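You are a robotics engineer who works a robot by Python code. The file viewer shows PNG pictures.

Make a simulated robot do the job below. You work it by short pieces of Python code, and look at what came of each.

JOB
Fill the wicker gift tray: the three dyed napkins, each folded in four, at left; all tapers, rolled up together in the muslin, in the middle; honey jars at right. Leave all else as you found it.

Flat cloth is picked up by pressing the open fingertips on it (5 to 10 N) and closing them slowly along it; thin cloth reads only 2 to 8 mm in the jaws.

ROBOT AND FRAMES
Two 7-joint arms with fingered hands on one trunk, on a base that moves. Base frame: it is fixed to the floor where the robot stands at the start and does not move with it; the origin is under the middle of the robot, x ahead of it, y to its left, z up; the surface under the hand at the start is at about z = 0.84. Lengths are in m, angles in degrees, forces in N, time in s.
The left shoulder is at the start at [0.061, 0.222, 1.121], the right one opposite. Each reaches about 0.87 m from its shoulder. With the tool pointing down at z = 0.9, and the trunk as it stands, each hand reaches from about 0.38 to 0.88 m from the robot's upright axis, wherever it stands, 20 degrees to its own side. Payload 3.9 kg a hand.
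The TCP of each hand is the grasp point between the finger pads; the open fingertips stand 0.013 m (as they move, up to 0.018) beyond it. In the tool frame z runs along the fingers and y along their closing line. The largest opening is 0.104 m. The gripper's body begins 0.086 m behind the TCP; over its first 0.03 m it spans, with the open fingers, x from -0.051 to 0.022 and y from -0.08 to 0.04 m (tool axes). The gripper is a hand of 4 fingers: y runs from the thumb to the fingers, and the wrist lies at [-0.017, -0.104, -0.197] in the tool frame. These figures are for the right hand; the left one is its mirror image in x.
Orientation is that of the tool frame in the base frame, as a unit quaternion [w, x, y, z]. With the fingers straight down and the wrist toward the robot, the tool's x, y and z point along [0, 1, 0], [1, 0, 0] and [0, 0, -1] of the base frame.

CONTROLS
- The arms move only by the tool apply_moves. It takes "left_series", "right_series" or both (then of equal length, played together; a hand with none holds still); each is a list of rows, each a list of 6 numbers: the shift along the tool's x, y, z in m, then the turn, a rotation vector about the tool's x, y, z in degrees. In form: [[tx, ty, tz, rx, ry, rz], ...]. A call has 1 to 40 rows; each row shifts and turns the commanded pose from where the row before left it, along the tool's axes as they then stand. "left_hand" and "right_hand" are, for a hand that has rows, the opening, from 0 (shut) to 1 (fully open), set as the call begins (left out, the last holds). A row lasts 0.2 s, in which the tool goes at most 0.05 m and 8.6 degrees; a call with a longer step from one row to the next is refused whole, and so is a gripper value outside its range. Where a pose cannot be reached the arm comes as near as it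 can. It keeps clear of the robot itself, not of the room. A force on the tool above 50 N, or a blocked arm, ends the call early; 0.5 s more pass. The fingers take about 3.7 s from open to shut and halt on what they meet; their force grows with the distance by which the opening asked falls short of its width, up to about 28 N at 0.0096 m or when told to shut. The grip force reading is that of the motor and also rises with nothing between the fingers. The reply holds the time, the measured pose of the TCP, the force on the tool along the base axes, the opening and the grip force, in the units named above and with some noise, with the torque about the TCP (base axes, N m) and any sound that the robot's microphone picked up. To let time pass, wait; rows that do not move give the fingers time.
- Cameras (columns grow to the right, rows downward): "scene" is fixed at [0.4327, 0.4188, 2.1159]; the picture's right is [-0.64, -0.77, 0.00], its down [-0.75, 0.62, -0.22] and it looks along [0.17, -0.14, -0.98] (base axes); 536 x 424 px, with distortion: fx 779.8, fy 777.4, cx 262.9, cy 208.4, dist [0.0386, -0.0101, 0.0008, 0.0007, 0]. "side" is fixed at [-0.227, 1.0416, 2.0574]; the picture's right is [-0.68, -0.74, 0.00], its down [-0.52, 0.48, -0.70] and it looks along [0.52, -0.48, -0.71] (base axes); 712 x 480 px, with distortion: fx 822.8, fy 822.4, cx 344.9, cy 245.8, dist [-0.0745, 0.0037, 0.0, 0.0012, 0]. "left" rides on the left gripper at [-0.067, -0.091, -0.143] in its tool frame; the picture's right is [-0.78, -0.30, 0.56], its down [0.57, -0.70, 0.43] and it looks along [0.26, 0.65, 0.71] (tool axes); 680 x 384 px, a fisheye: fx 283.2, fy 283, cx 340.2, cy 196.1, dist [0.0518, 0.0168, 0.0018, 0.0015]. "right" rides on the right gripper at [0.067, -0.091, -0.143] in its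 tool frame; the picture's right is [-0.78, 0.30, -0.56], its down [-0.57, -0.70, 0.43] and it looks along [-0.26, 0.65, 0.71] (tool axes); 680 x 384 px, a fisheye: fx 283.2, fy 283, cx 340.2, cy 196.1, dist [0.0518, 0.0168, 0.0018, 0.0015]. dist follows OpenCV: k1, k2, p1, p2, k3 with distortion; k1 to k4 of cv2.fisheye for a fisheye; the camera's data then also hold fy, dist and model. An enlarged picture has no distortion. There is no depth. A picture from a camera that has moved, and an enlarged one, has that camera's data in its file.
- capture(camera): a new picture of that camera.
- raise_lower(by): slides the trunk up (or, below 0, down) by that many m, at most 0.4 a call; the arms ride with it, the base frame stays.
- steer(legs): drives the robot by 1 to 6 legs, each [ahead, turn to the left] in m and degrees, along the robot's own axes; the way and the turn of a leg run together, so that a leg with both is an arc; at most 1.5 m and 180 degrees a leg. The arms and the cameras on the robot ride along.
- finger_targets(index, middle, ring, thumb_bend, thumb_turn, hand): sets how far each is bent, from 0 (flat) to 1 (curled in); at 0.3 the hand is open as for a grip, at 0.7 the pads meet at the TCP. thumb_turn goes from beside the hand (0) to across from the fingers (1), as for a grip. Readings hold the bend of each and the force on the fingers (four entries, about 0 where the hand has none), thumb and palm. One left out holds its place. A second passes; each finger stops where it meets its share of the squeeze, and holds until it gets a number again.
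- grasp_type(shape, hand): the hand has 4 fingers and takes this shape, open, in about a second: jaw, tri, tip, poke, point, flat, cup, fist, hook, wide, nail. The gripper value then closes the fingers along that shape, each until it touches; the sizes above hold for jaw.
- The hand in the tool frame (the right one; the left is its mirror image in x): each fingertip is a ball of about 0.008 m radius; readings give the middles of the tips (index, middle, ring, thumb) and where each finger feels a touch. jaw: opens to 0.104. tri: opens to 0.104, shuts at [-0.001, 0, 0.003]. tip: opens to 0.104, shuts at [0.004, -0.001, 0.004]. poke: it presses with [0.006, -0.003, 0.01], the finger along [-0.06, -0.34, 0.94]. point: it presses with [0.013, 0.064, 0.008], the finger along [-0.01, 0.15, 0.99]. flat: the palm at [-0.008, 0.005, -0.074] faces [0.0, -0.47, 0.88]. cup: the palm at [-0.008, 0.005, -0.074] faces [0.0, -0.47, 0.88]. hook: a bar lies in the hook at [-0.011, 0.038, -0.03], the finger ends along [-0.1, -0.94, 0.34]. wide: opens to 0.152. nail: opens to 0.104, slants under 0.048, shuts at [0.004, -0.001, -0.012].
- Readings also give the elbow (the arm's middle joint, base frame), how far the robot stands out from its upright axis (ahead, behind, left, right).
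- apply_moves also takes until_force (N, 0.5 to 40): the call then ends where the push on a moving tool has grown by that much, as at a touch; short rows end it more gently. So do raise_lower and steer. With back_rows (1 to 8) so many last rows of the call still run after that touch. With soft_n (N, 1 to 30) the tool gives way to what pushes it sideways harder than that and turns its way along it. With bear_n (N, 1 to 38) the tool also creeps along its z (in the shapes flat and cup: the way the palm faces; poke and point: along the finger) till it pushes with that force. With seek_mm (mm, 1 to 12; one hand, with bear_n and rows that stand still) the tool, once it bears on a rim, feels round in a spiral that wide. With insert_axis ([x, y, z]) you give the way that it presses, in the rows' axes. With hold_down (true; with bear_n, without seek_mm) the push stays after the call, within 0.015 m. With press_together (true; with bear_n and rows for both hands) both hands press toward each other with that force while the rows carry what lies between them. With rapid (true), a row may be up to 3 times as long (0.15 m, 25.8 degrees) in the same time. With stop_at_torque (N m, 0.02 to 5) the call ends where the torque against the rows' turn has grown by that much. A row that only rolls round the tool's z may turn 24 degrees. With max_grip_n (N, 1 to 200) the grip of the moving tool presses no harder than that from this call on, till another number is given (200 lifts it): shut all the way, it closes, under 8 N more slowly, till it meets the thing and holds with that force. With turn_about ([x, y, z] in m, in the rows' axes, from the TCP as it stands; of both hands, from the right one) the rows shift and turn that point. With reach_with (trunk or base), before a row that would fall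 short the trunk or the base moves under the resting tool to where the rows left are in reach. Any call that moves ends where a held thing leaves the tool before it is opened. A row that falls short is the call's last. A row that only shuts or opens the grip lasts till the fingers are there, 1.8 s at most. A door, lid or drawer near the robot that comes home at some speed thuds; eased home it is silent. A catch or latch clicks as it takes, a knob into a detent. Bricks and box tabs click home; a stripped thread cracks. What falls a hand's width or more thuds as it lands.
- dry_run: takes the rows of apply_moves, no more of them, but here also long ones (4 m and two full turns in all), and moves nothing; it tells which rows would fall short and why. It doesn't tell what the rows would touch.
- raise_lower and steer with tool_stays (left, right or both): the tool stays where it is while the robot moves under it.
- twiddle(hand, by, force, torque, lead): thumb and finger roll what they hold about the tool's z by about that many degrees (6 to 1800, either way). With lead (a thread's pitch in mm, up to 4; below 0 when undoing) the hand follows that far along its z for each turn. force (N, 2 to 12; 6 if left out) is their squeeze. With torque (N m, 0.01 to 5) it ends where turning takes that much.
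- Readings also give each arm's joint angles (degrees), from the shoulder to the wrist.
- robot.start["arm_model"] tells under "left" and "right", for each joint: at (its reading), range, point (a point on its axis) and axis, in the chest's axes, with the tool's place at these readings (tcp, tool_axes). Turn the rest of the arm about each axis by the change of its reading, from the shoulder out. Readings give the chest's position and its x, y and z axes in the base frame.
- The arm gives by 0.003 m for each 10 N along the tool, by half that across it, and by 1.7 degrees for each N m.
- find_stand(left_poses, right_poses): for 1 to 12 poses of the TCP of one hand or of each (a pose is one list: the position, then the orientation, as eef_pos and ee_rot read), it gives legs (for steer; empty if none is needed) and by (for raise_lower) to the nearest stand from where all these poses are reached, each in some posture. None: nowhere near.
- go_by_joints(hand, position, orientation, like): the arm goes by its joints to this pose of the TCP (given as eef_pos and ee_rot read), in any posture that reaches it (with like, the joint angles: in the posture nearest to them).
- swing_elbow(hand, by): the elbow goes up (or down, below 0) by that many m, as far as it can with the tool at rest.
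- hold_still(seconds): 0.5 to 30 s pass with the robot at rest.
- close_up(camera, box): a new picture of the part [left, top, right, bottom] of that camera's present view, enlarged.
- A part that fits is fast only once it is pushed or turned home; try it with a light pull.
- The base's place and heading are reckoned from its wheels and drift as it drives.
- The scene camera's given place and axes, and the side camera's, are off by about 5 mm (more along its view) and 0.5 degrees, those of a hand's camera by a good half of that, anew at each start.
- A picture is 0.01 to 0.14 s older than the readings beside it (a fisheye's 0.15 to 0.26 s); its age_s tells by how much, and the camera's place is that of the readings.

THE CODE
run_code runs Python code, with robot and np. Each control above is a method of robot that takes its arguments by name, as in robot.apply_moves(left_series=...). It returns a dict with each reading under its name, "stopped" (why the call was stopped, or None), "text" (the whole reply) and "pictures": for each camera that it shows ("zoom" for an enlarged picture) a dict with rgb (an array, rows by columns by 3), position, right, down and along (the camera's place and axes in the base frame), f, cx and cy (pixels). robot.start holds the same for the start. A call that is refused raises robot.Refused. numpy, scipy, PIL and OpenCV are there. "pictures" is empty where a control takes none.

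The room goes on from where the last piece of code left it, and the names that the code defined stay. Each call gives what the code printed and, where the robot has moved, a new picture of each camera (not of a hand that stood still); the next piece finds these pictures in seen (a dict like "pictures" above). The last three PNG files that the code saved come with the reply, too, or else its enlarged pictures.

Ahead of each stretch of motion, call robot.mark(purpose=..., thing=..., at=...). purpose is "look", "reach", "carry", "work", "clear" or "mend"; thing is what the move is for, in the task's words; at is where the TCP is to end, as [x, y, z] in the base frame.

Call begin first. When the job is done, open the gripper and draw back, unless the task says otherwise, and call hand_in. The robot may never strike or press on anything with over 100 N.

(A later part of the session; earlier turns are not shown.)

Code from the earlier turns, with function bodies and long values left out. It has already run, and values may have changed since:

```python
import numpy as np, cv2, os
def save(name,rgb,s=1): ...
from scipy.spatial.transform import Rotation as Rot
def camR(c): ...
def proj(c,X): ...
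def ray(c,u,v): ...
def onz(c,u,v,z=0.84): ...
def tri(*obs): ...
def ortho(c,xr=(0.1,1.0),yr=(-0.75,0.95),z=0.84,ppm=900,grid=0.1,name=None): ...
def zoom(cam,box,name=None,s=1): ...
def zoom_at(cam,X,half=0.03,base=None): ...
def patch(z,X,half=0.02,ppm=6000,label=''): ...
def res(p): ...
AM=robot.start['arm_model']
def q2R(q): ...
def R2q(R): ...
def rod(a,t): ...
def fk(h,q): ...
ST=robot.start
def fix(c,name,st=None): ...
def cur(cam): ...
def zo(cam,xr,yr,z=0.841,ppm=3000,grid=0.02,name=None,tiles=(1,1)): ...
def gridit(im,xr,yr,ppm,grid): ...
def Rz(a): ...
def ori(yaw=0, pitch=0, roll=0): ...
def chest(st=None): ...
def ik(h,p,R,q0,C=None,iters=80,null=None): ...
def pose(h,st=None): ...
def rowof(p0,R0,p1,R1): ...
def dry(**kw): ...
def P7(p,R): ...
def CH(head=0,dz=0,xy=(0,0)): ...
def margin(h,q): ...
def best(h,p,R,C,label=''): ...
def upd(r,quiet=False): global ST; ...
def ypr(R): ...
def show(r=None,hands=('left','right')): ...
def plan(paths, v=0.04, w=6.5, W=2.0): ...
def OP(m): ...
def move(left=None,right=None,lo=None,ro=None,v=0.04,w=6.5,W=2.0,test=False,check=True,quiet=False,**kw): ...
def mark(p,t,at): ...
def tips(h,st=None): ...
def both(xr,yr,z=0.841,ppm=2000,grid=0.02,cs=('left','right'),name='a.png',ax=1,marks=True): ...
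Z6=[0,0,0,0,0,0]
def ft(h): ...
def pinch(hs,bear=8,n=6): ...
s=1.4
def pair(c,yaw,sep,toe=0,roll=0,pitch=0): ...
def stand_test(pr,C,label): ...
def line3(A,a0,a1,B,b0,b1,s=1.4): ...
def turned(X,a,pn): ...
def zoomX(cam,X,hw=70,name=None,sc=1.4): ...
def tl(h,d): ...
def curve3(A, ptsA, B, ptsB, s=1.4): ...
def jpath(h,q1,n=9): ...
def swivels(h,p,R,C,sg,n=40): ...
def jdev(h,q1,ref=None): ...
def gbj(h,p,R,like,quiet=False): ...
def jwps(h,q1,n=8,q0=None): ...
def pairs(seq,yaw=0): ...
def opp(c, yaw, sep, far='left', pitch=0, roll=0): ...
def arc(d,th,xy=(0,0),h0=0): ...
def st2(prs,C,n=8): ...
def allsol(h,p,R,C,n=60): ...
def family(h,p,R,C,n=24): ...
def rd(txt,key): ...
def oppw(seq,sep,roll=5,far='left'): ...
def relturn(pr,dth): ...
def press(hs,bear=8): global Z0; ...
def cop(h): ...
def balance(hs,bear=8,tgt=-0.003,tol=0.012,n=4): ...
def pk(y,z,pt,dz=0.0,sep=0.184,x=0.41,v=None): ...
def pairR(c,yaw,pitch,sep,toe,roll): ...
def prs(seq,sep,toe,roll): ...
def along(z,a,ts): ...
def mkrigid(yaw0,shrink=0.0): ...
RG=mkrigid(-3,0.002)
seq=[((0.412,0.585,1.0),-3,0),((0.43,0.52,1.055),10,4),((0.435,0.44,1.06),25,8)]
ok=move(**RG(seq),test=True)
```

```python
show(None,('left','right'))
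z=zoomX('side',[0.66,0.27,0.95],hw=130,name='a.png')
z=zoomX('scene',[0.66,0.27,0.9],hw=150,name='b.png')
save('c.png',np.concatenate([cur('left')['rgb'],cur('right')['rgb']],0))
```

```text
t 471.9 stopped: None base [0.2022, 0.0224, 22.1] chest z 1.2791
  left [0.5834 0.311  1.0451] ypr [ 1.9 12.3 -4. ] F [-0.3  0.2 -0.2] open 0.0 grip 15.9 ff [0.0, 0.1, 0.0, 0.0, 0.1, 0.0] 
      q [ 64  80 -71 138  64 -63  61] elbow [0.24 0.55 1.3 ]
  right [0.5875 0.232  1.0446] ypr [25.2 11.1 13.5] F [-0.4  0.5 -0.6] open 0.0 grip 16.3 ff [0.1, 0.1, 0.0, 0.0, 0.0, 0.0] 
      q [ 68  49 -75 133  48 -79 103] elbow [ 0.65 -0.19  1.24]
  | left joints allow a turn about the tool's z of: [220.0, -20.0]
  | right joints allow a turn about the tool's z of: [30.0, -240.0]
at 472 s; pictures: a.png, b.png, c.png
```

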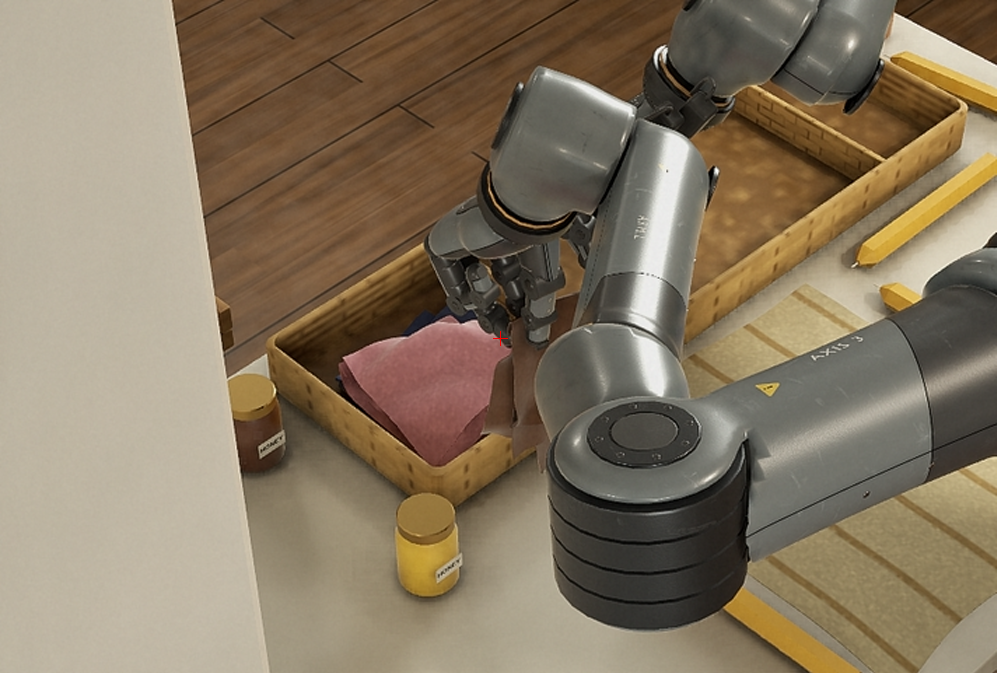

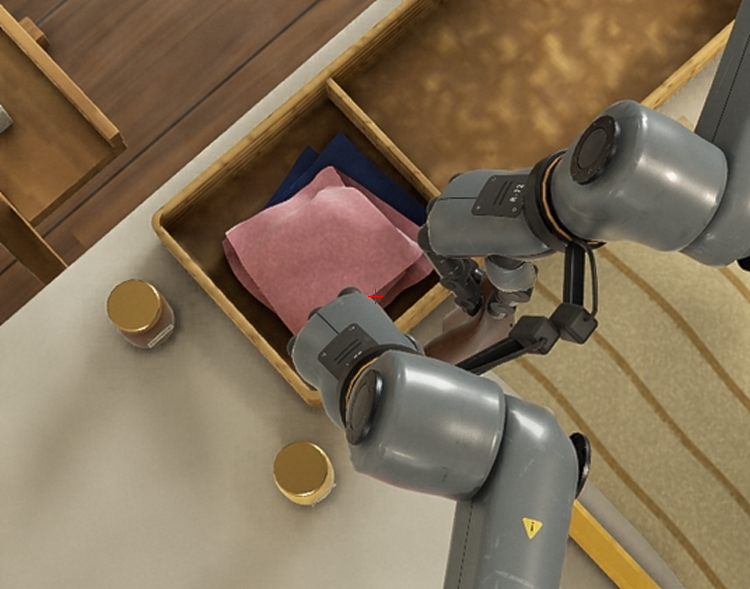

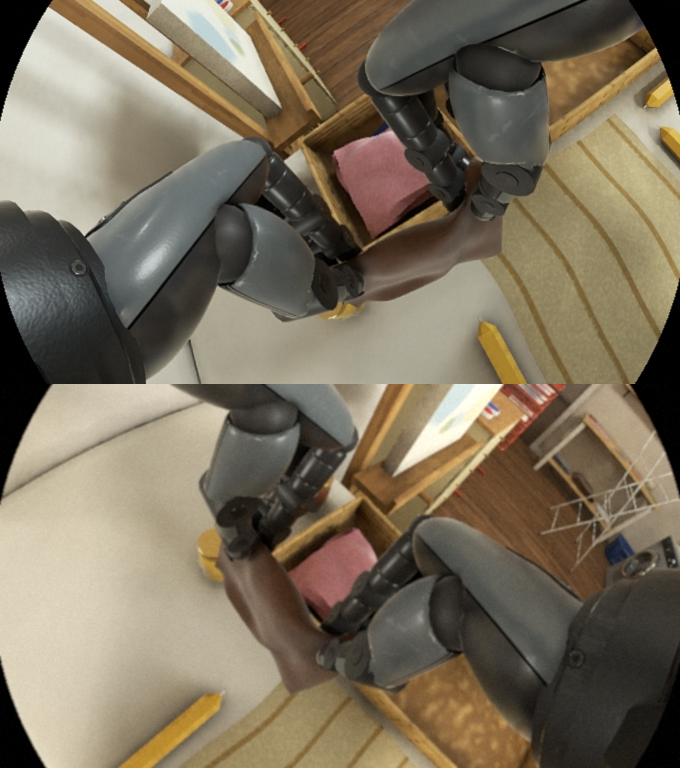

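```python
o=RG([((0.585,0.272,1.045),2.5,12)])
for h in o: print(h,np.round(o[h][0][0],4),ypr(o[h][0][1]))
seq=[((0.572,0.27,0.992),2.5,12,0.02),((0.64,0.27,0.974),2.5,18,0.018),((0.71,0.271,0.945),2.5,24,0.018),((0.765,0.272,0.918),2.5,27,0.015)]
if move(**RG(seq),test=True):
    mark('carry','brown napkin',(0.765,0.31,0.918))
    move(**RG(seq))
    z=zoomX('side',[0.72,0.27,0.9],hw=100,name='a.png')
    z=zoomX('scene',[0.72,0.27,0.9],hw=120,name='b.png')
```

```text
left [0.5832 0.3114 1.045 ] [ 1.8 12.1 -4.1]
right [0.5868 0.2326 1.045 ] [25.  11.2 13.2]
17 rows; every row is in reach
t 476.3 stopped: None base [0.2022, 0.0224, 22.1] chest z 1.279
  left [0.763  0.3105 0.9189] ypr [ 1.7 26.9 -4.6] F [-0.8 -2.  -0.4] open 0.0 grip 16.1 ff [0.1, 0.0, 0.1, 0.0, 0.0, 0.1] 
      q [ 71  33 -78  71  78 -66  35] elbow [0.42 0.43 1.22]
  right [0.767  0.2322 0.9183] ypr [26.7 25.1 19.2] F [-0.4  2.2 -0.3] open 0.0 grip 16.0 ff [0.0, 0.0, 0.0, 0.1, 0.0, 0.0] 
      q [ 65  40 -76  86  74 -57  65] elbow [ 0.64 -0.16  1.21]
  | left joints allow a turn about the tool's z of: [40.0, -10.0]
  | right joints allow a turn about the tool's z of: [10.0, -80.0]
at 476 s; pictures: scene, right, left, side, a.png, b.png
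```

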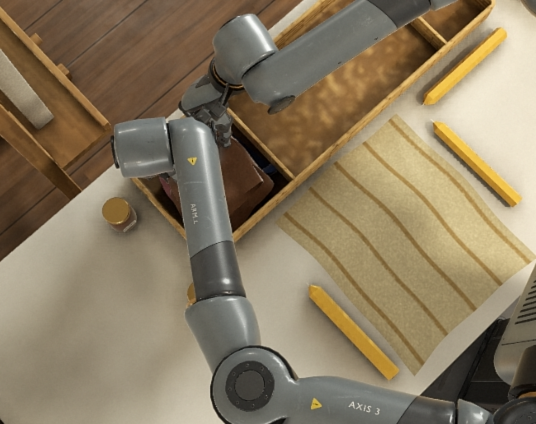

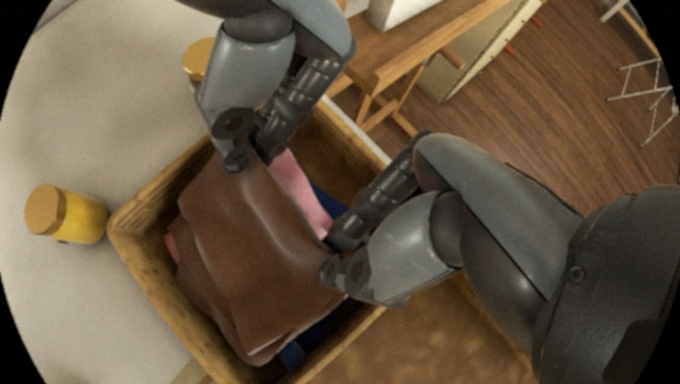

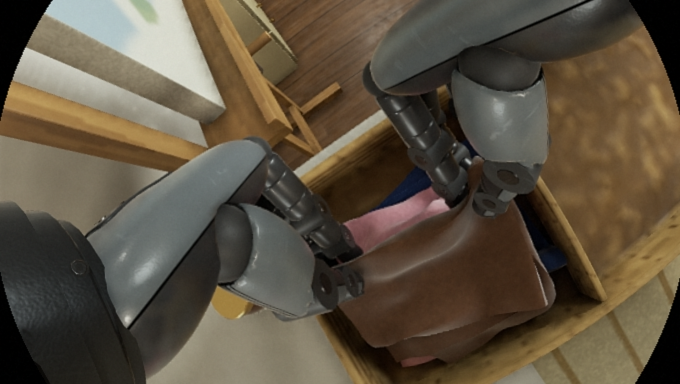

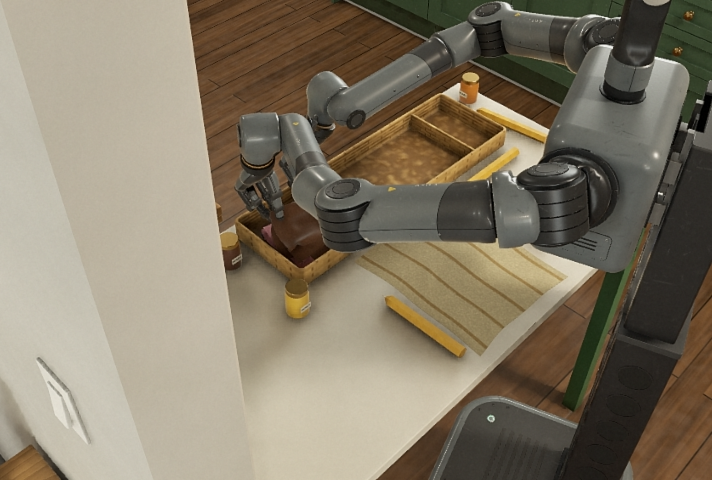

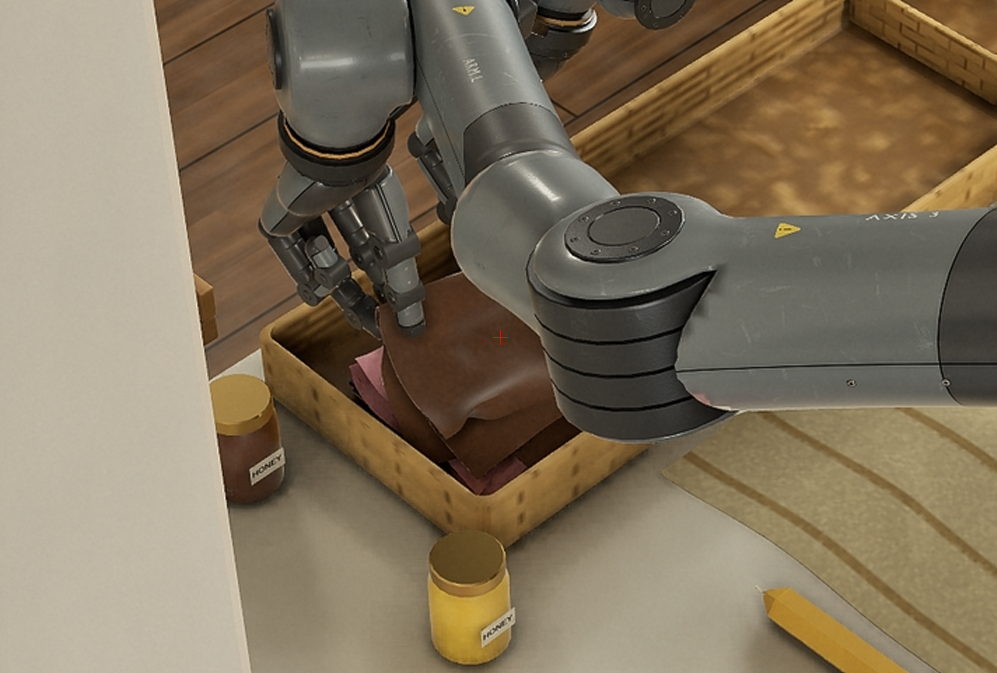

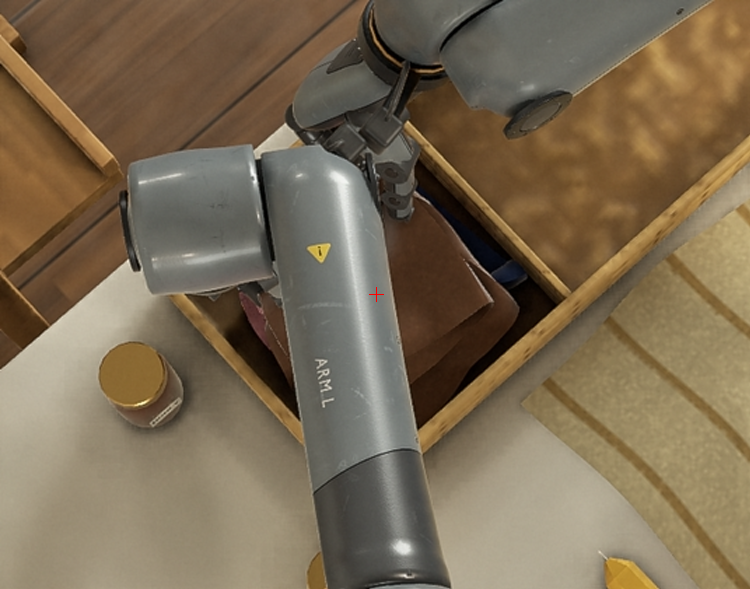

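```python
mark('carry','brown napkin',(0.777,0.31,0.903))
move(**RG([((0.779,0.272,0.903),2.5,27,0.012)]),quiet=True)
mark('clear','brown napkin',(0.79,0.31,0.945))
upd(robot.apply_moves(left_series=[Z6]*3,right_series=[Z6]*3,left_hand=OP(0.018),right_hand=OP(0.018)),True)
move(**RG([((0.797,0.272,0.936),2.5,27,0.012),((0.80,0.272,0.96),2.5,24,0.02)]))
z=zoomX('side',[0.72,0.27,0.9],hw=100,name='a.png')
z=zoomX('scene',[0.72,0.27,0.9],hw=120,name='b.png')
```

```text
t 480.7 stopped: None base [0.2022, 0.0224, 22.1] chest z 1.2791
  left [0.7983 0.3106 0.9602] ypr [ 1.6 24.1 -4. ] F [-0.6 -0.5 -0.3] open 0.0204 grip 0.0 ff [0.1, 0.1, 0.1, 0.1, 0.0, 0.0] 
      q [ 75  30 -77  65  80 -67  32] elbow [0.44 0.41 1.24]
  right [0.8024 0.2316 0.96  ] ypr [26.4 22.4 18.2] F [-0.8  0.6 -0.8] open 0.0186 grip 0.0 ff [0.0, 0.0, 0.1, 0.0, 0.0, 0.0] 
      q [ 68  41 -73  84  75 -59  61] elbow [ 0.65 -0.16  1.23]
  | left joints allow a turn about the tool's z of: [40.0, -10.0]
  | right joints allow a turn about the tool's z of: [10.0, -70.0]
at 481 s; pictures: scene, right, left, side, a.png, b.png
```

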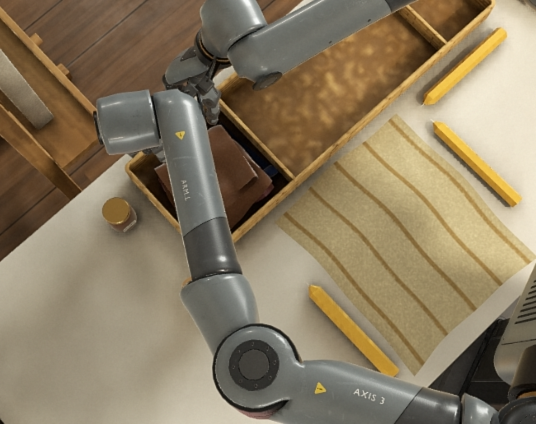

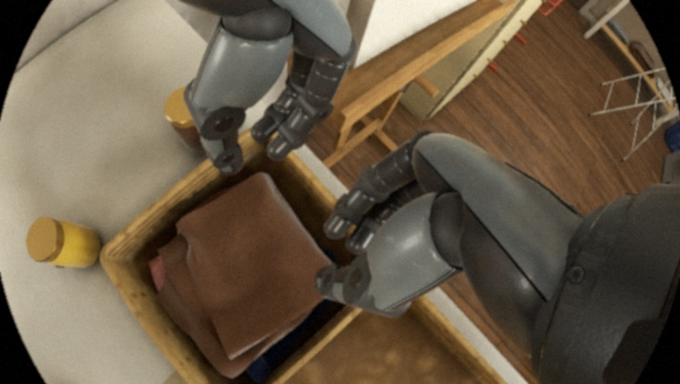

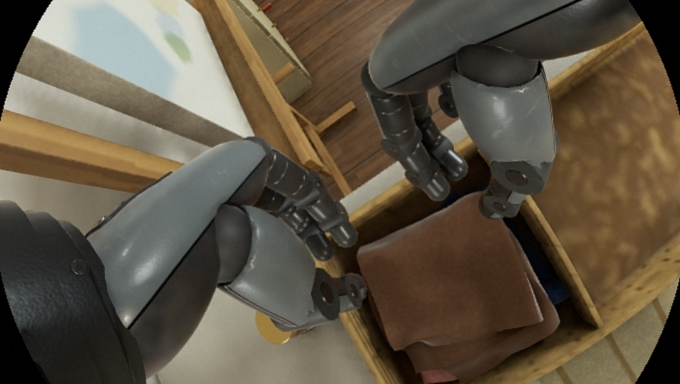

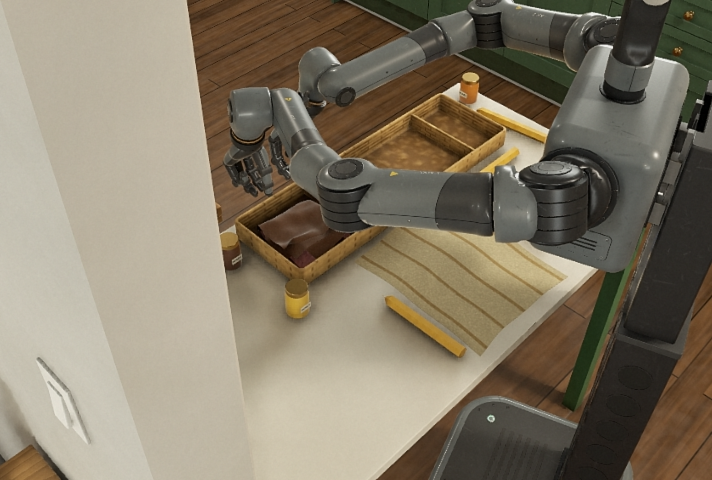

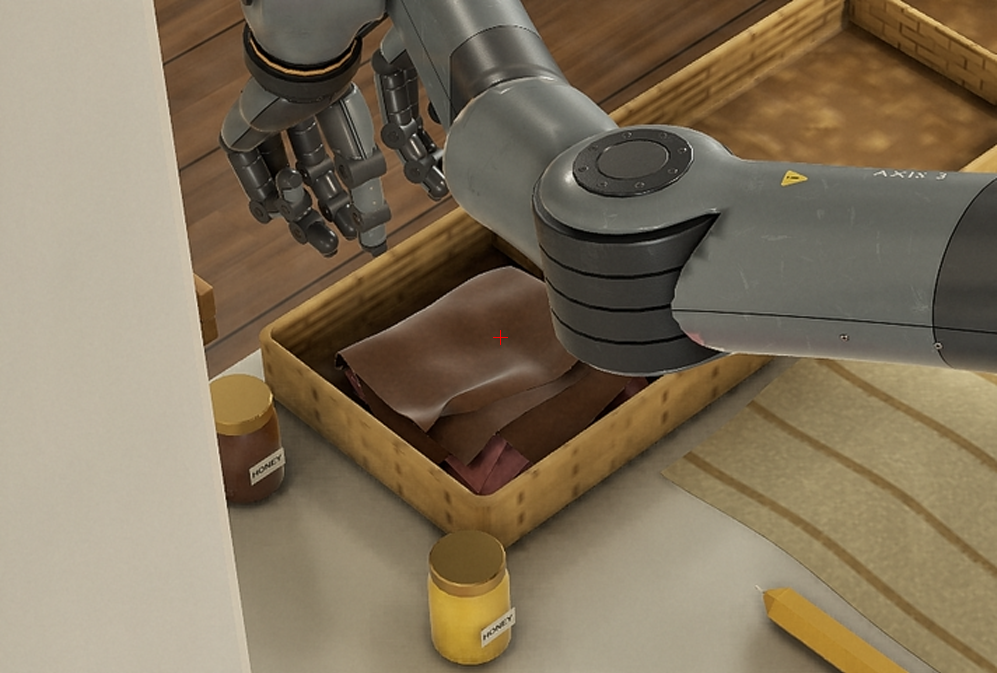

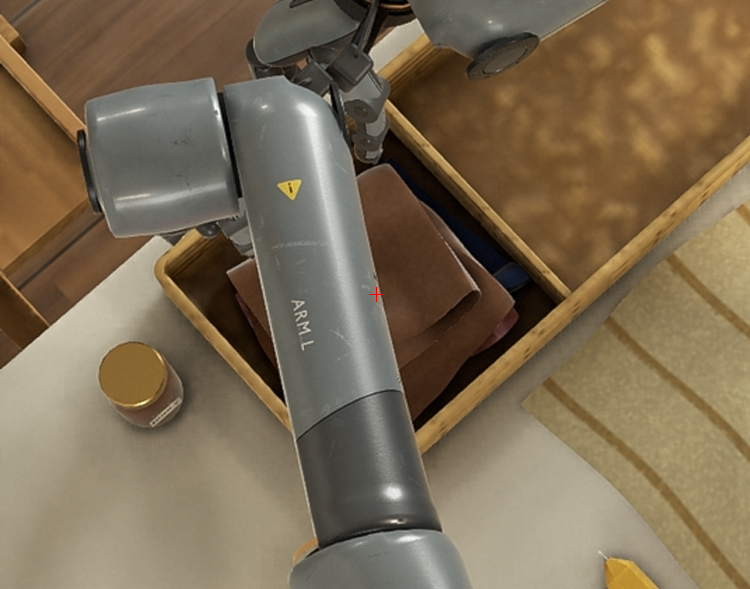

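```python
zl=zoomX('left',[0.72,0.275,0.885],hw=125,name='a.png')
zr=zoomX('right',[0.72,0.275,0.885],hw=125,name='b.png')
both((0.61,0.84),(0.16,0.38),z=0.885,ppm=2500,name='c.png',marks=False)
```

```text
at 481 s; pictures: a.png, b.png, c.png
```

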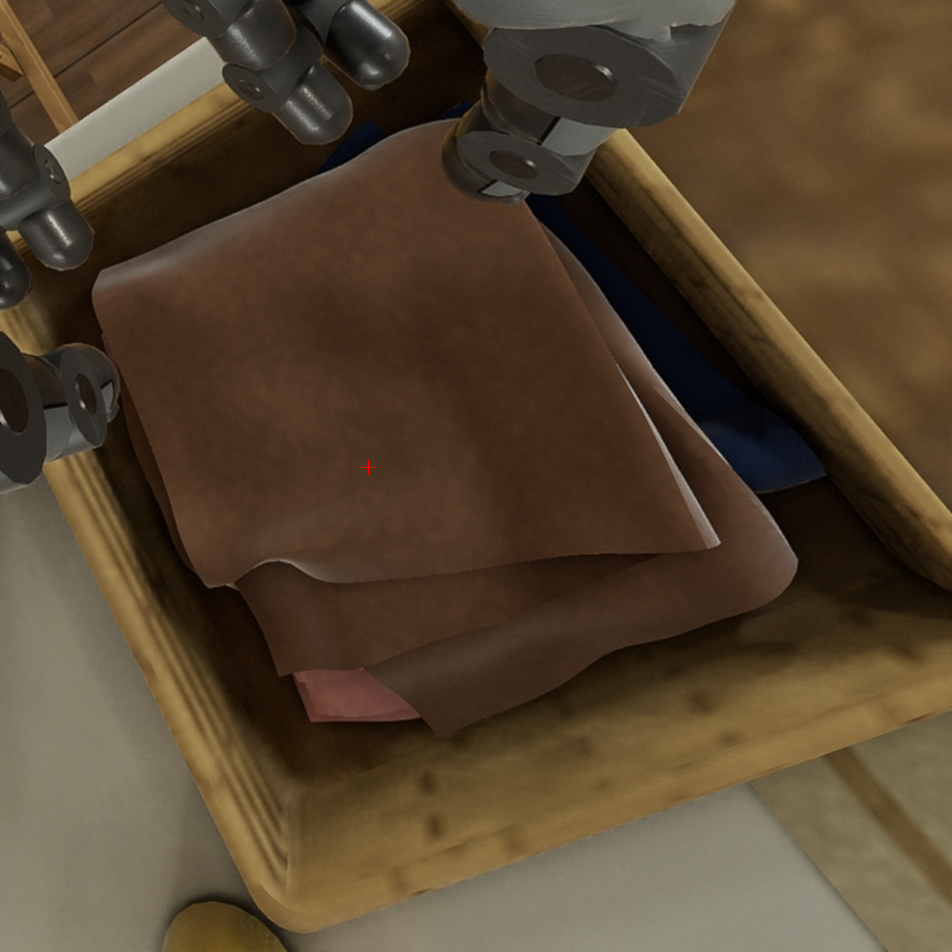

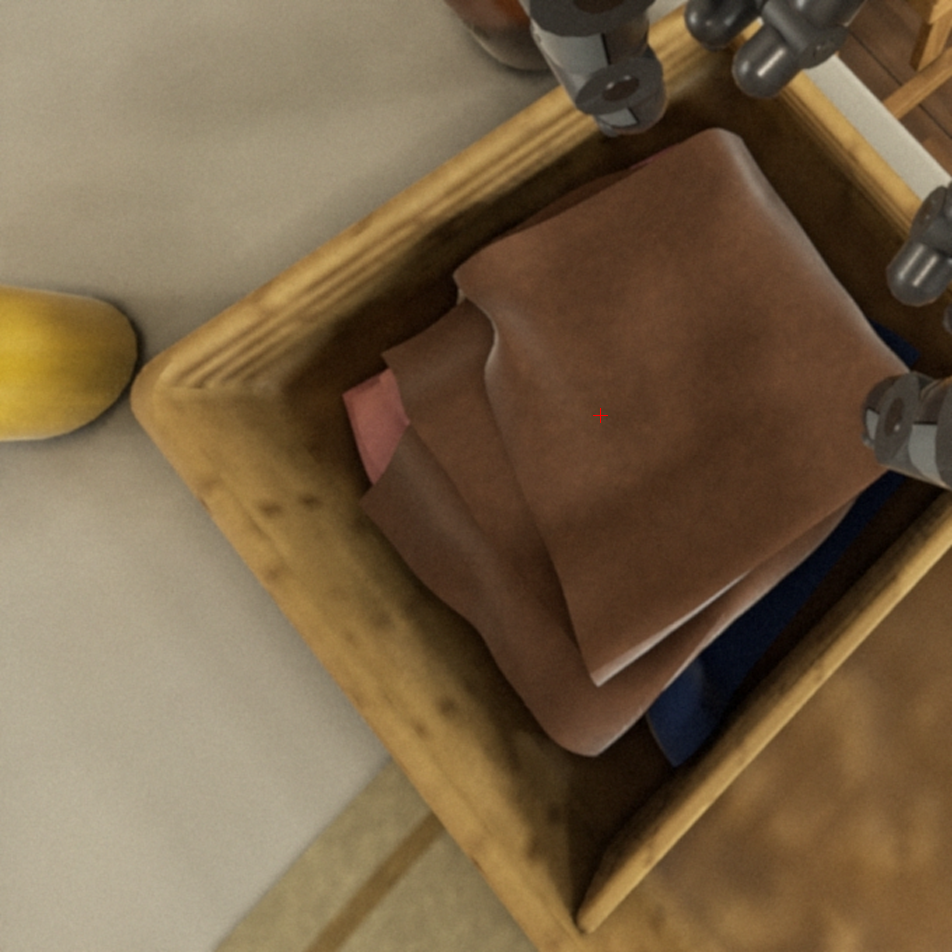

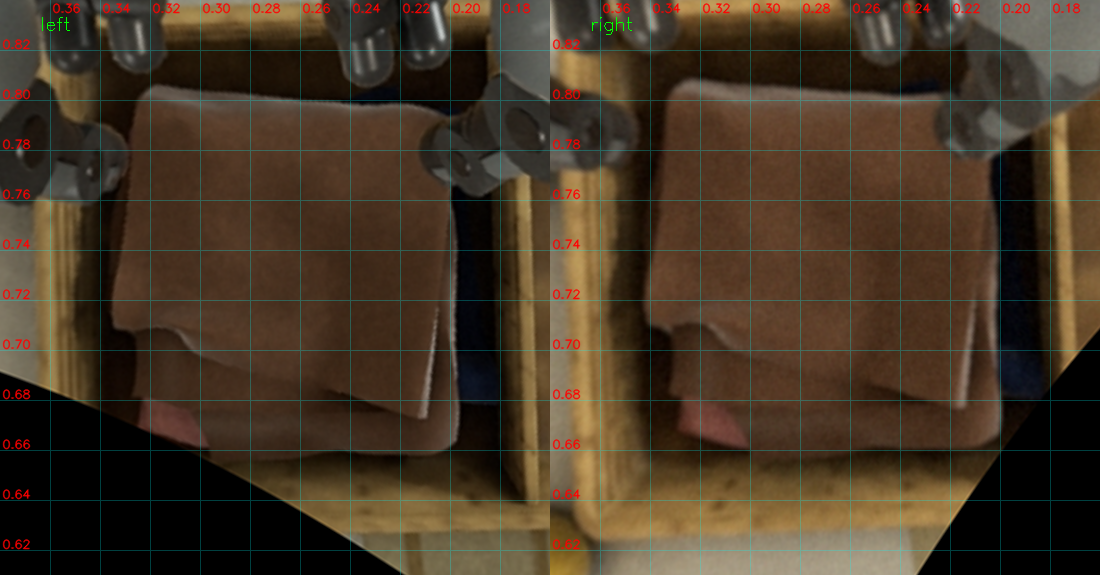

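```python
X=[0.70,0.315,0.885]
zs=zoomX('side',X,hw=42,name='a.png')
zl=zoomX('left',X,hw=50,name='b.png')
zr=zoomX('right',X,hw=50,name='c.png')
```

```text
at 481 s; pictures: a.png, b.png, c.png
```

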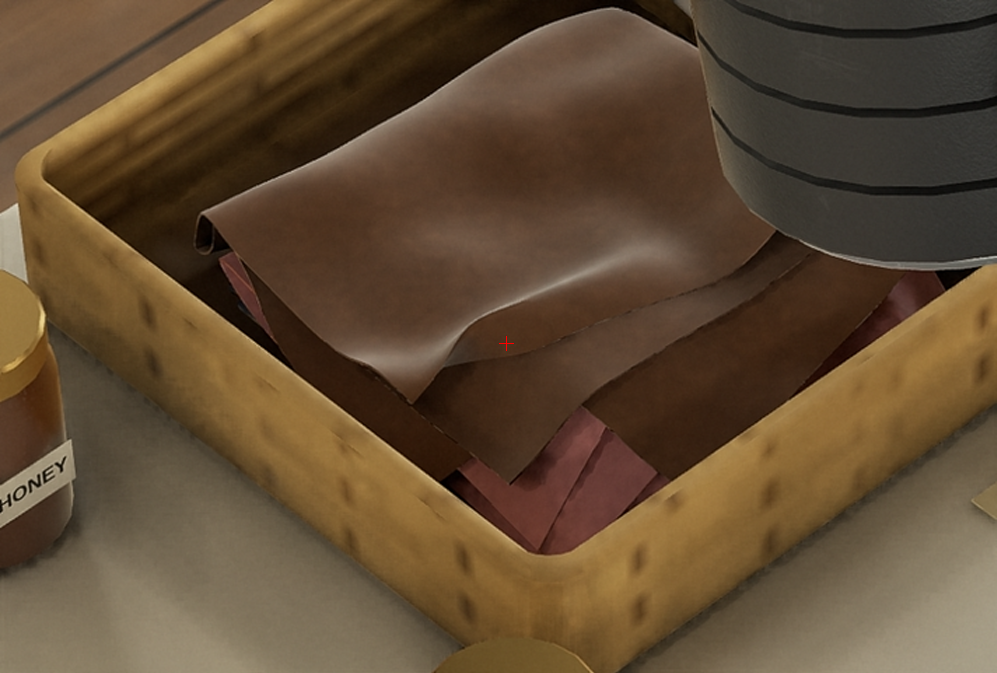

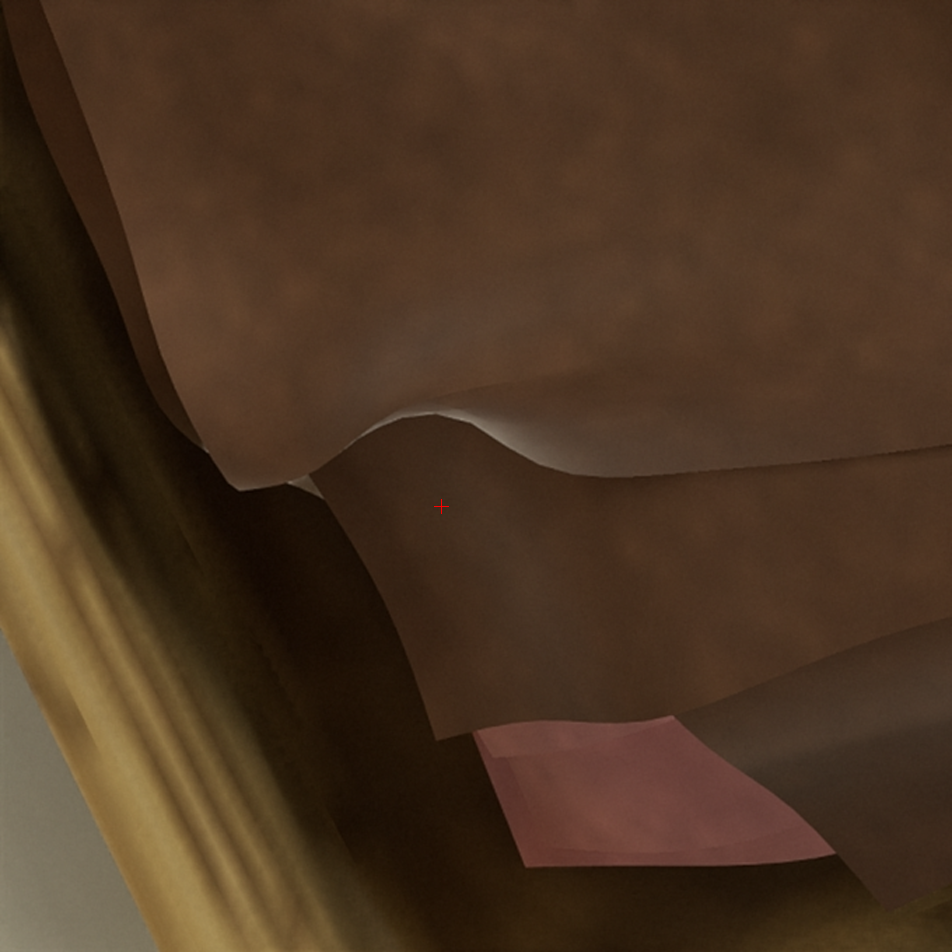

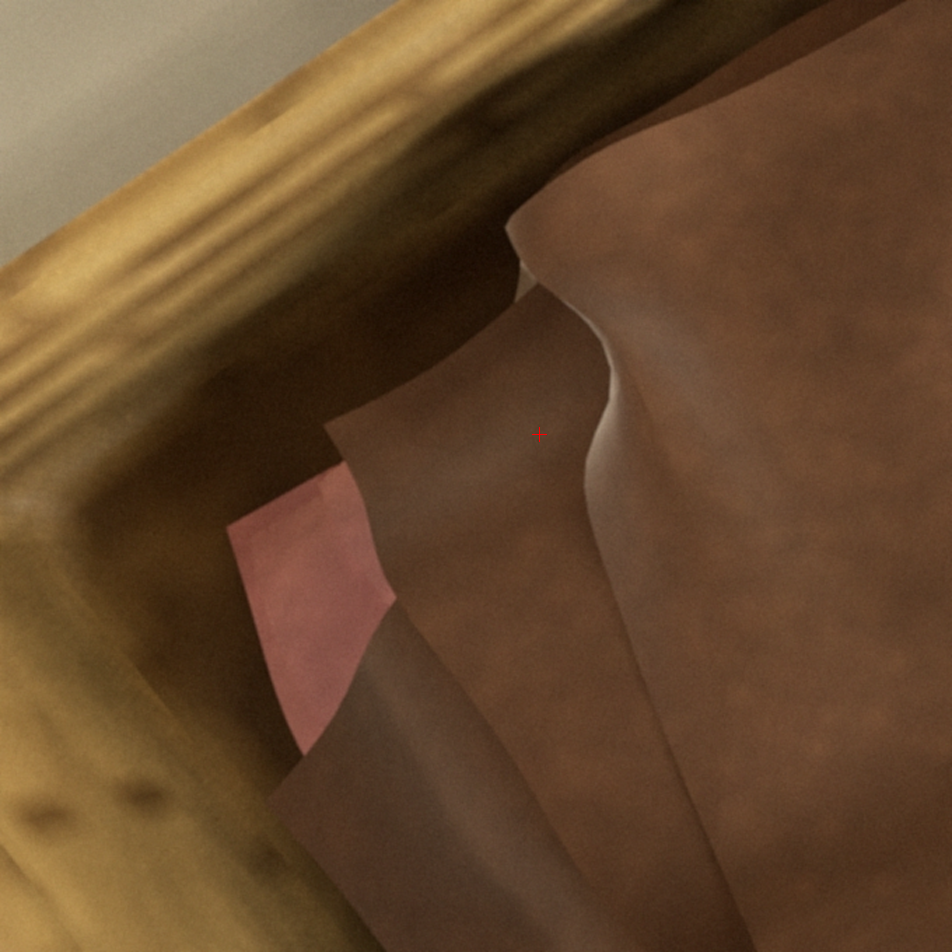

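```python
def T3(l=None,r=None,sd=None,sc=None):
    ob=[]
    if l: ob.append((zl,l[0]/s,l[1]/s))
    if r: ob.append((zr,r[0]/s,r[1]/s))
    if sd: ob.append((zs,sd[0]/s,sd[1]/s))
    if sc: ob.append((zc,sc[0]/s,sc[1]/s))
    X,e=tri(*ob); return np.round(X,4),e
print('A',T3((238,490),(506,228),(413,403)))
print('B',T3((437,740),(324,425),(511,483)))
print('C',T3((890,908),(268,800)))
print('pink',T3((526,866),(227,526)))
print('fold far-left', onz(zs,200/s,215/s,0.89), 'layer4',onz(zs,462/s,465/s,0.865))
```

```text
A (array([0.7071, 0.3401, 0.8756]), [0.0033, 0.0031, 0.0004])
B (array([0.6752, 0.3351, 0.8677]), [0.0032, 0.003, 0.0003])
C (array([0.6766, 0.2876, 0.9286]), [0.0007, 0.0007])
pink (array([0.6833, 0.3151, 0.9197]), [0.001, 0.001])
fold far-left [0.7842 0.3465 0.89  ] layer4 [0.6901 0.3389 0.865 ]
at 481 s; pictures: none, as the robot has not moved
```

```python
print(ST['right_fingertips'],ST['left_fingertips'])
P={'T1':{'left':((0.394,0.258,0.857),ori(-87.4))},
   'T2':{'right':((0.47,-0.087,0.857),ori(92.6))},
   'T3':{'right':((0.611,-0.191,0.857),ori(2.6,-15))},
   'T4':{'right':((0.685,-0.354,0.857),ori(98))},
   'plR':{'right':((0.40,0.09,0.87),ori(2.5,-15))},
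   'plL':{'left':((0.40,0.09,0.87),ori(2.5,-15))},
   'near':opp((0.30,0.085,0.855),92.5,0.22) if False else {'left':((0.295,0.195,0.855),ori(-87.5)),'right':((0.305,-0.025,0.855),ori(92.5))},
   'far':{'left':((0.57,0.205,0.855),ori(-87.5)),'right':((0.58,-0.015,0.855),ori(92.5))},
   'tray':{'right':((0.77,0.0,0.87),ori(2.5))}}
print(list(P))
for xy,hd in [((0.1,0.0),0),((0.05,0.0),0),((0.0,0.0),0),((0.05,-0.02),-5),((0.0,-0.04),5),((-0.05,-0.04),5)]:
    for dz in (0.16,0.06):
        print(xy,hd,dz,st2([{h:(np.array(v[0]),v[1]) for h,v in p.items()} for p in P.values()],CH(hd,dz,xy),n=6))
```

```text
[[0.0081, 0.0175, 0.004], [-0.0109, 0.017, 0.0038], [-0.0299, -0.0067, -0.0535], [0.0, -0.0173, 0.0027]] [[-0.008, 0.0167, 0.0036], [0.0106, 0.0172, 0.0034], [0.0291, -0.0076, -0.0538], [-0.0002, -0.0184, 0.0019]]
['T1', 'T2', 'T3', 'T4', 'plR', 'plL', 'near', 'far', 'tray']
(0.1, 0.0) 0 0.16 l  12 | r  20 | r  31 | r  35 | r  35 | l  15 | l  -- r   8 | l  37 r  43 | r  46 |
(0.1, 0.0) 0 0.06 l   1 | r   6 | r  15 | r  32 | r  20 | l   0 | l  -- r  -- | l  28 r  33 | r  41 |
(0.05, 0.0) 0 0.16 l  17 | r  29 | r  39 | r  -- | r  33 | l  18 | l   5 r  11 | l  37 r  54 | r  39 |
(0.05, 0.0) 0 0.06 l   8 | r  16 | r  22 | r  24 | r   0 | l   0 | l  -- r   1 | l  34 r  43 | r  52 |
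(0.0, 0.0) 0 0.16 l  26 | r  38 | r  47 | r  -- | r  33 | l  22 | l  10 r  17 | l  46 r  56 | r  -- |
(0.0, 0.0) 0 0.06 l  16 | r  28 | r  34 | r  -- | r  12 | l   3 | l  -- r   0 | l  45 r  55 | r  41 |
(0.05, -0.02) -5 0.16 l  18 | r  31 | r  43 | r  -- | r  29 | l  16 | l  -- r  14 | l  46 r  55 | r  23 |
(0.05, -0.02) -5 0.06 l   7 | r  22 | r  26 | r  -- | r  11 | l   0 | l  -- r  -- | l  37 r  50 | r  31 |
(0.0, -0.04) 5 0.16 l  32 | r  36 | r  45 | r  -- | r  29 | l  22 | l  14 r  15 | l  42 r  48 | r  18 |
(0.0, -0.04) 5 0.06 l  23 | r  25 | r  31 | r  -- | r   0 | l   4 | l   1 r  -- | l  48 r  54 | r  44 |
(-0.05, -0.04) 5 0.16 l  42 | r  45 | r  55 | r  -- | r  32 | l  28 | l  18 r  20 | l  46 r  51 | r  -- |
(-0.05, -0.04) 5 0.06 l  32 | r  34 | r  40 | r  -- | r  17 | l   9 | l   9 r   5 | l  36 r  55 | r  -- |
at 481 s; pictures: none, as the robot has not moved
```

```python
P['T4b']={'right':((0.685,-0.354,0.857),ori(-82))}
P['T4up']={'right':((0.685,-0.354,0.93),ori(98))}
print(list(P))
for xy,hd in [((0.05,-0.03),0),((0.06,-0.03),0),((0.04,-0.03),-4),((0.06,-0.03),4)]:
    for dz in (0.09,0.12,0.16,0.22):
        print(xy,hd,dz,st2([{h:(np.array(v[0]),v[1]) for h,v in p.items()} for p in P.values()],CH(hd,dz,xy),n=8))
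print(AM['right']['range'])
```

```text
['T1', 'T2', 'T3', 'T4', 'plR', 'plL', 'near', 'far', 'tray', 'T4b', 'T4up']
(0.05, -0.03) 0 0.09 l  14 | r  21 | r  29 | r  30 | r  17 | l   6 | l  -- r   4 | l  43 r  48 | r  42 | r  14 | r  28 |
(0.05, -0.03) 0 0.12 l  17 | r  25 | r  34 | r  19 | r  28 | l   9 | l  -- r   9 | l  46 r  52 | r  41 | r  17 | r  31 |
(0.05, -0.03) 0 0.16 l  21 | r  27 | r  40 | r  -- | r  28 | l  14 | l   6 r  12 | l  51 r  56 | r  31 | r  25 | r  29 |
(0.05, -0.03) 0 0.22 l  30 | r  39 | r  51 | r  -- | r  29 | l  27 | l  15 r  21 | l  50 r  55 | r  16 | r  37 | r  -- |
(0.06, -0.03) 0 0.09 l  12 | r  19 | r  27 | r  28 | r  16 | l   5 | l  -- r   1 | l  41 r  46 | r  44 | r  27 | r  32 |
(0.06, -0.03) 0 0.12 l  14 | r  23 | r  31 | r  33 | r  24 | l  10 | l  -- r   7 | l  44 r  48 | r  41 | r  31 | r  31 |
(0.06, -0.03) 0 0.16 l  20 | r  27 | r  38 | r  -- | r  25 | l  16 | l   4 r  13 | l  48 r  54 | r  28 | r  23 | r  30 |
(0.06, -0.03) 0 0.22 l  28 | r  36 | r  49 | r  -- | r  32 | l  25 | l  14 r  21 | l  58 r  57 | r  28 | r  32 | r  19 |
(0.04, -0.03) -4 0.09 l  14 | r  26 | r  34 | r  -- | r  17 | l   5 | l  -- r   1 | l  43 r  55 | r  27 | r  20 | r  17 |
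(0.04, -0.03) -4 0.12 l  17 | r  29 | r  38 | r  -- | r  25 | l   9 | l  -- r  12 | l  41 r  55 | r  30 | r  23 | r  -- |
(0.04, -0.03) -4 0.16 l  22 | r  34 | r  44 | r  -- | r  30 | l  13 | l   3 r  16 | l  50 r  50 | r  20 | r  28 | r  -- |
(0.04, -0.03) -4 0.22 l  30 | r  42 | r  54 | r  -- | r  32 | l  25 | l  15 r  24 | l  44 r  44 | r  -- | r  34 | r  -- |
(0.06, -0.03) 4 0.09 l  14 | r  16 | r  25 | r  36 | r  16 | l   6 | l  -- r  -- | l  40 r  42 | r  49 | r  29 | r  33 |
(0.06, -0.03) 4 0.12 l  17 | r  18 | r  30 | r  34 | r  25 | l  10 | l  -- r   7 | l  47 r  45 | r  40 | r  20 | r  27 |
(0.06, -0.03) 4 0.16 l  20 | r  24 | r  35 | r  33 | r  24 | l  16 | l   6 r  13 | l  45 r  50 | r  46 | r  23 | r  36 |
(0.06, -0.03) 4 0.22 l  28 | r  34 | r  47 | r  -- | r  33 | l  28 | l  16 r  19 | l  58 r  55 | r  35 | r  30 | r  36 |
[[-66.0, 170.0], [-23.0, 147.0], [-147.0, 147.0], [2.0, 144.0], [-164.0, 164.0], [-115.0, 115.0], [-172.0, 172.0]]
at 481 s; pictures: none, as the robot has not moved
```

```python
C=CH(4,0.16,(0.058,-0.022))
for k,(p,R) in {'T2+':((0.47,-0.087,0.857),ori(92.6)),'T2-':((0.47,-0.087,0.857),ori(-87.4)),'pl':((0.42,0.09,0.87),ori(2.5,-12)),'T3':((0.611,-0.191,0.857),ori(2.6,-10)),'T4+':((0.685,-0.354,0.857),ori(98)),'T4-':((0.685,-0.354,0.857),ori(-82))}.items():
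    f=family('right',np.array(p),R,C,n=14)
    print(k,[(round(m),np.round(q).astype(int).tolist(),np.round(pts[3],2).tolist()) for m,q,pts in f[:2]])
for k,(p,R) in {'T1':((0.394,0.258,0.857),ori(-87.4)),'pl':((0.40,0.09,0.87),ori(2.5,-12))}.items():
    f=family('left',np.array(p),R,C,n=14)
    print(k,[(round(m),np.round(q).astype(int).tolist(),np.round(pts[3],2).tolist()) for m,q,pts in f[:2]])
print(arc(-0.08,0,(0.2022,0.0224),22.1), arc(-0.072,-18,arc(-0.08,0,(0.2022,0.0224),22.1)[0],22.1), arc(-0.15,-18,(0.2022,0.0224),22.1))
zo('scene',(0.26,0.8),(-0.42,0.3),z=0.851,ppm=1400,grid=0.05,name='a.png',tiles=(2,3))
```

```text
T2+ [(26, [-1, 21, -22, 118, 51, -87, -54], [0.17, -0.33, 1.0]), (26, [-1, 22, -23, 118, 52, -86, -54], [0.17, -0.34, 1.01])]
T2- [(0, [-3, -16, -34, 91, -49, -115, 113], [0.15, -0.14, 1.01]), (0, [-7, -23, -29, 89, -58, -110, 109], [0.13, -0.11, 1.02])]
pl [(30, [0, 7, -71, 103, -45, -81, 74], [0.15, -0.25, 0.99]), (29, [6, 11, -75, 104, -39, -86, 79], [0.19, -0.26, 0.99])]
T3 [(36, [-7, 13, -19, 108, -9, -55, 27], [0.14, -0.3, 0.99]), (35, [-2, 32, -31, 109, -6, -54, 48], [0.17, -0.38, 1.03])]
T4+ [(27, [53, 40, -39, 29, 99, -87, -107], [0.4, -0.36, 1.18]), (26, [54, 41, -44, 28, 104, -86, -108], [0.4, -0.36, 1.18])]
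T4- [(23, [27, 7, 0, 66, -29, -92, 90], [0.31, -0.25, 1.04]), (22, [27, 10, -3, 66, -25, -93, 91], [0.31, -0.26, 1.04])]
T1 [(21, [-15, 46, -6, 123, 77, -82, -69], [0.06, 0.41, 1.08]), (21, [-14, 55, -10, 123, 82, -74, -68], [0.07, 0.44, 1.11])]
pl [(17, [-34, 19, -47, 127, -45, -52, 50], [-0.05, 0.26, 1.04]), (16, [-22, 34, -54, 128, -42, -61, 65], [0.0, 0.33, 1.04])]
(array([ 0.1281, -0.0077]), 22.1) (array([ 0.0582, -0.0239]), 4.100000000000001) (array([ 0.0567, -0.0115]), 4.100000000000001)
at 481 s; pictures: a.png
```

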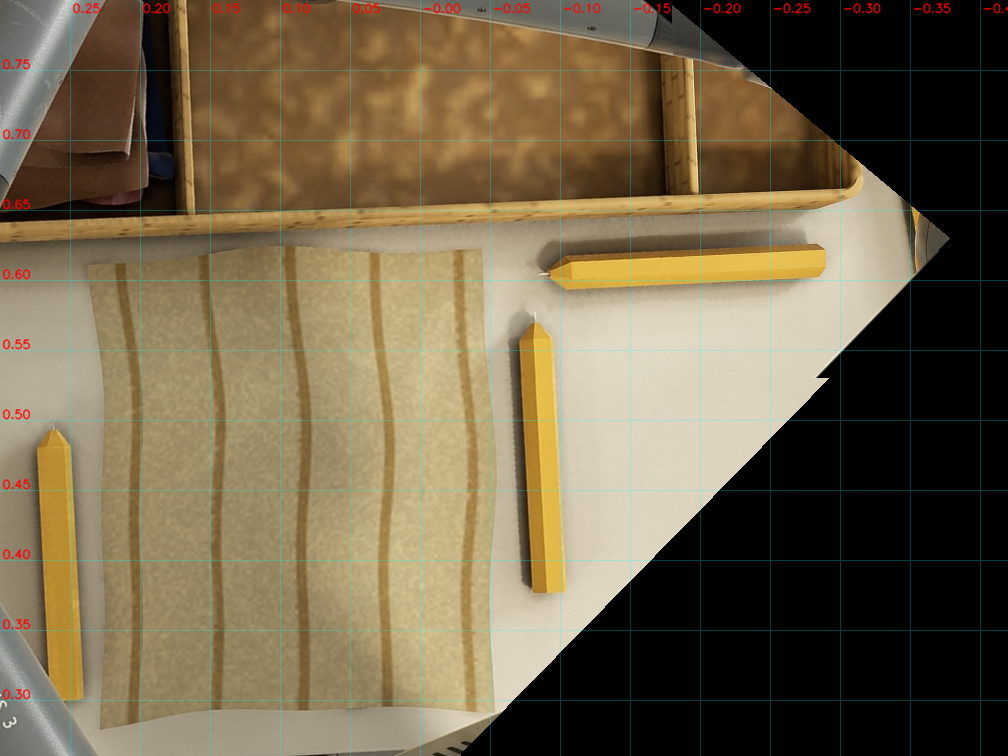

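```python
def toolplane(c,h,x0,yr=(-0.08,0.08),zr=(-0.1,0.02),ppm=6000):
    p,R=pose(h); Y,Z=np.meshgrid(np.arange(yr[0],yr[1],1/ppm),np.arange(zr[0],zr[1],1/ppm))
    X=p+np.stack([np.full_like(Y,x0),Y,Z],-1).reshape(-1,3)@R.T
    uv=proj(c,X).reshape(Y.shape+(2,)).astype(np.float32)
    im=cv2.remap(c['rgb'].astype(np.uint8),uv[...,0],uv[...,1],cv2.INTER_CUBIC)
    im=np.clip((im/255.)**0.7*255,0,255).astype(np.uint8)
    for y in np.arange(yr[0],yr[1],0.01): cv2.line(im,(int((y-yr[0])*ppm),0),(int((y-yr[0])*ppm),im.shape[0]),(0,200,200),1); cv2.putText(im,'%.2f'%y,(int((y-yr[0])*ppm)+2,12),0,0.4,(255,0,0),1)
    for z in np.arange(zr[0],zr[1],0.01): cv2.line(im,(0,int((z-zr[0])*ppm)),(im.shape[1],int((z-zr[0])*ppm)),(0,200,200),1); cv2.putText(im,'%.2f'%z,(2,int((z-zr[0])*ppm)+12),0,0.4,(255,0,0),1)
    for t in ST[h+'_fingertips']: cv2.circle(im,(int((t[1]-yr[0])*ppm),int((t[2]-zr[0])*ppm)),int(0.008*ppm),(255,0,255),1)
    return im
save('a.png',toolplane(cur('left'),'right',0.01))
p,R=pose('left'); z=zoomX('side',p+R@np.array([0,0,-0.04]),hw=50)
save('b.png',toolplane(z,'left',0.011))
```

```text
at 481 s; pictures: a.png, b.png
```

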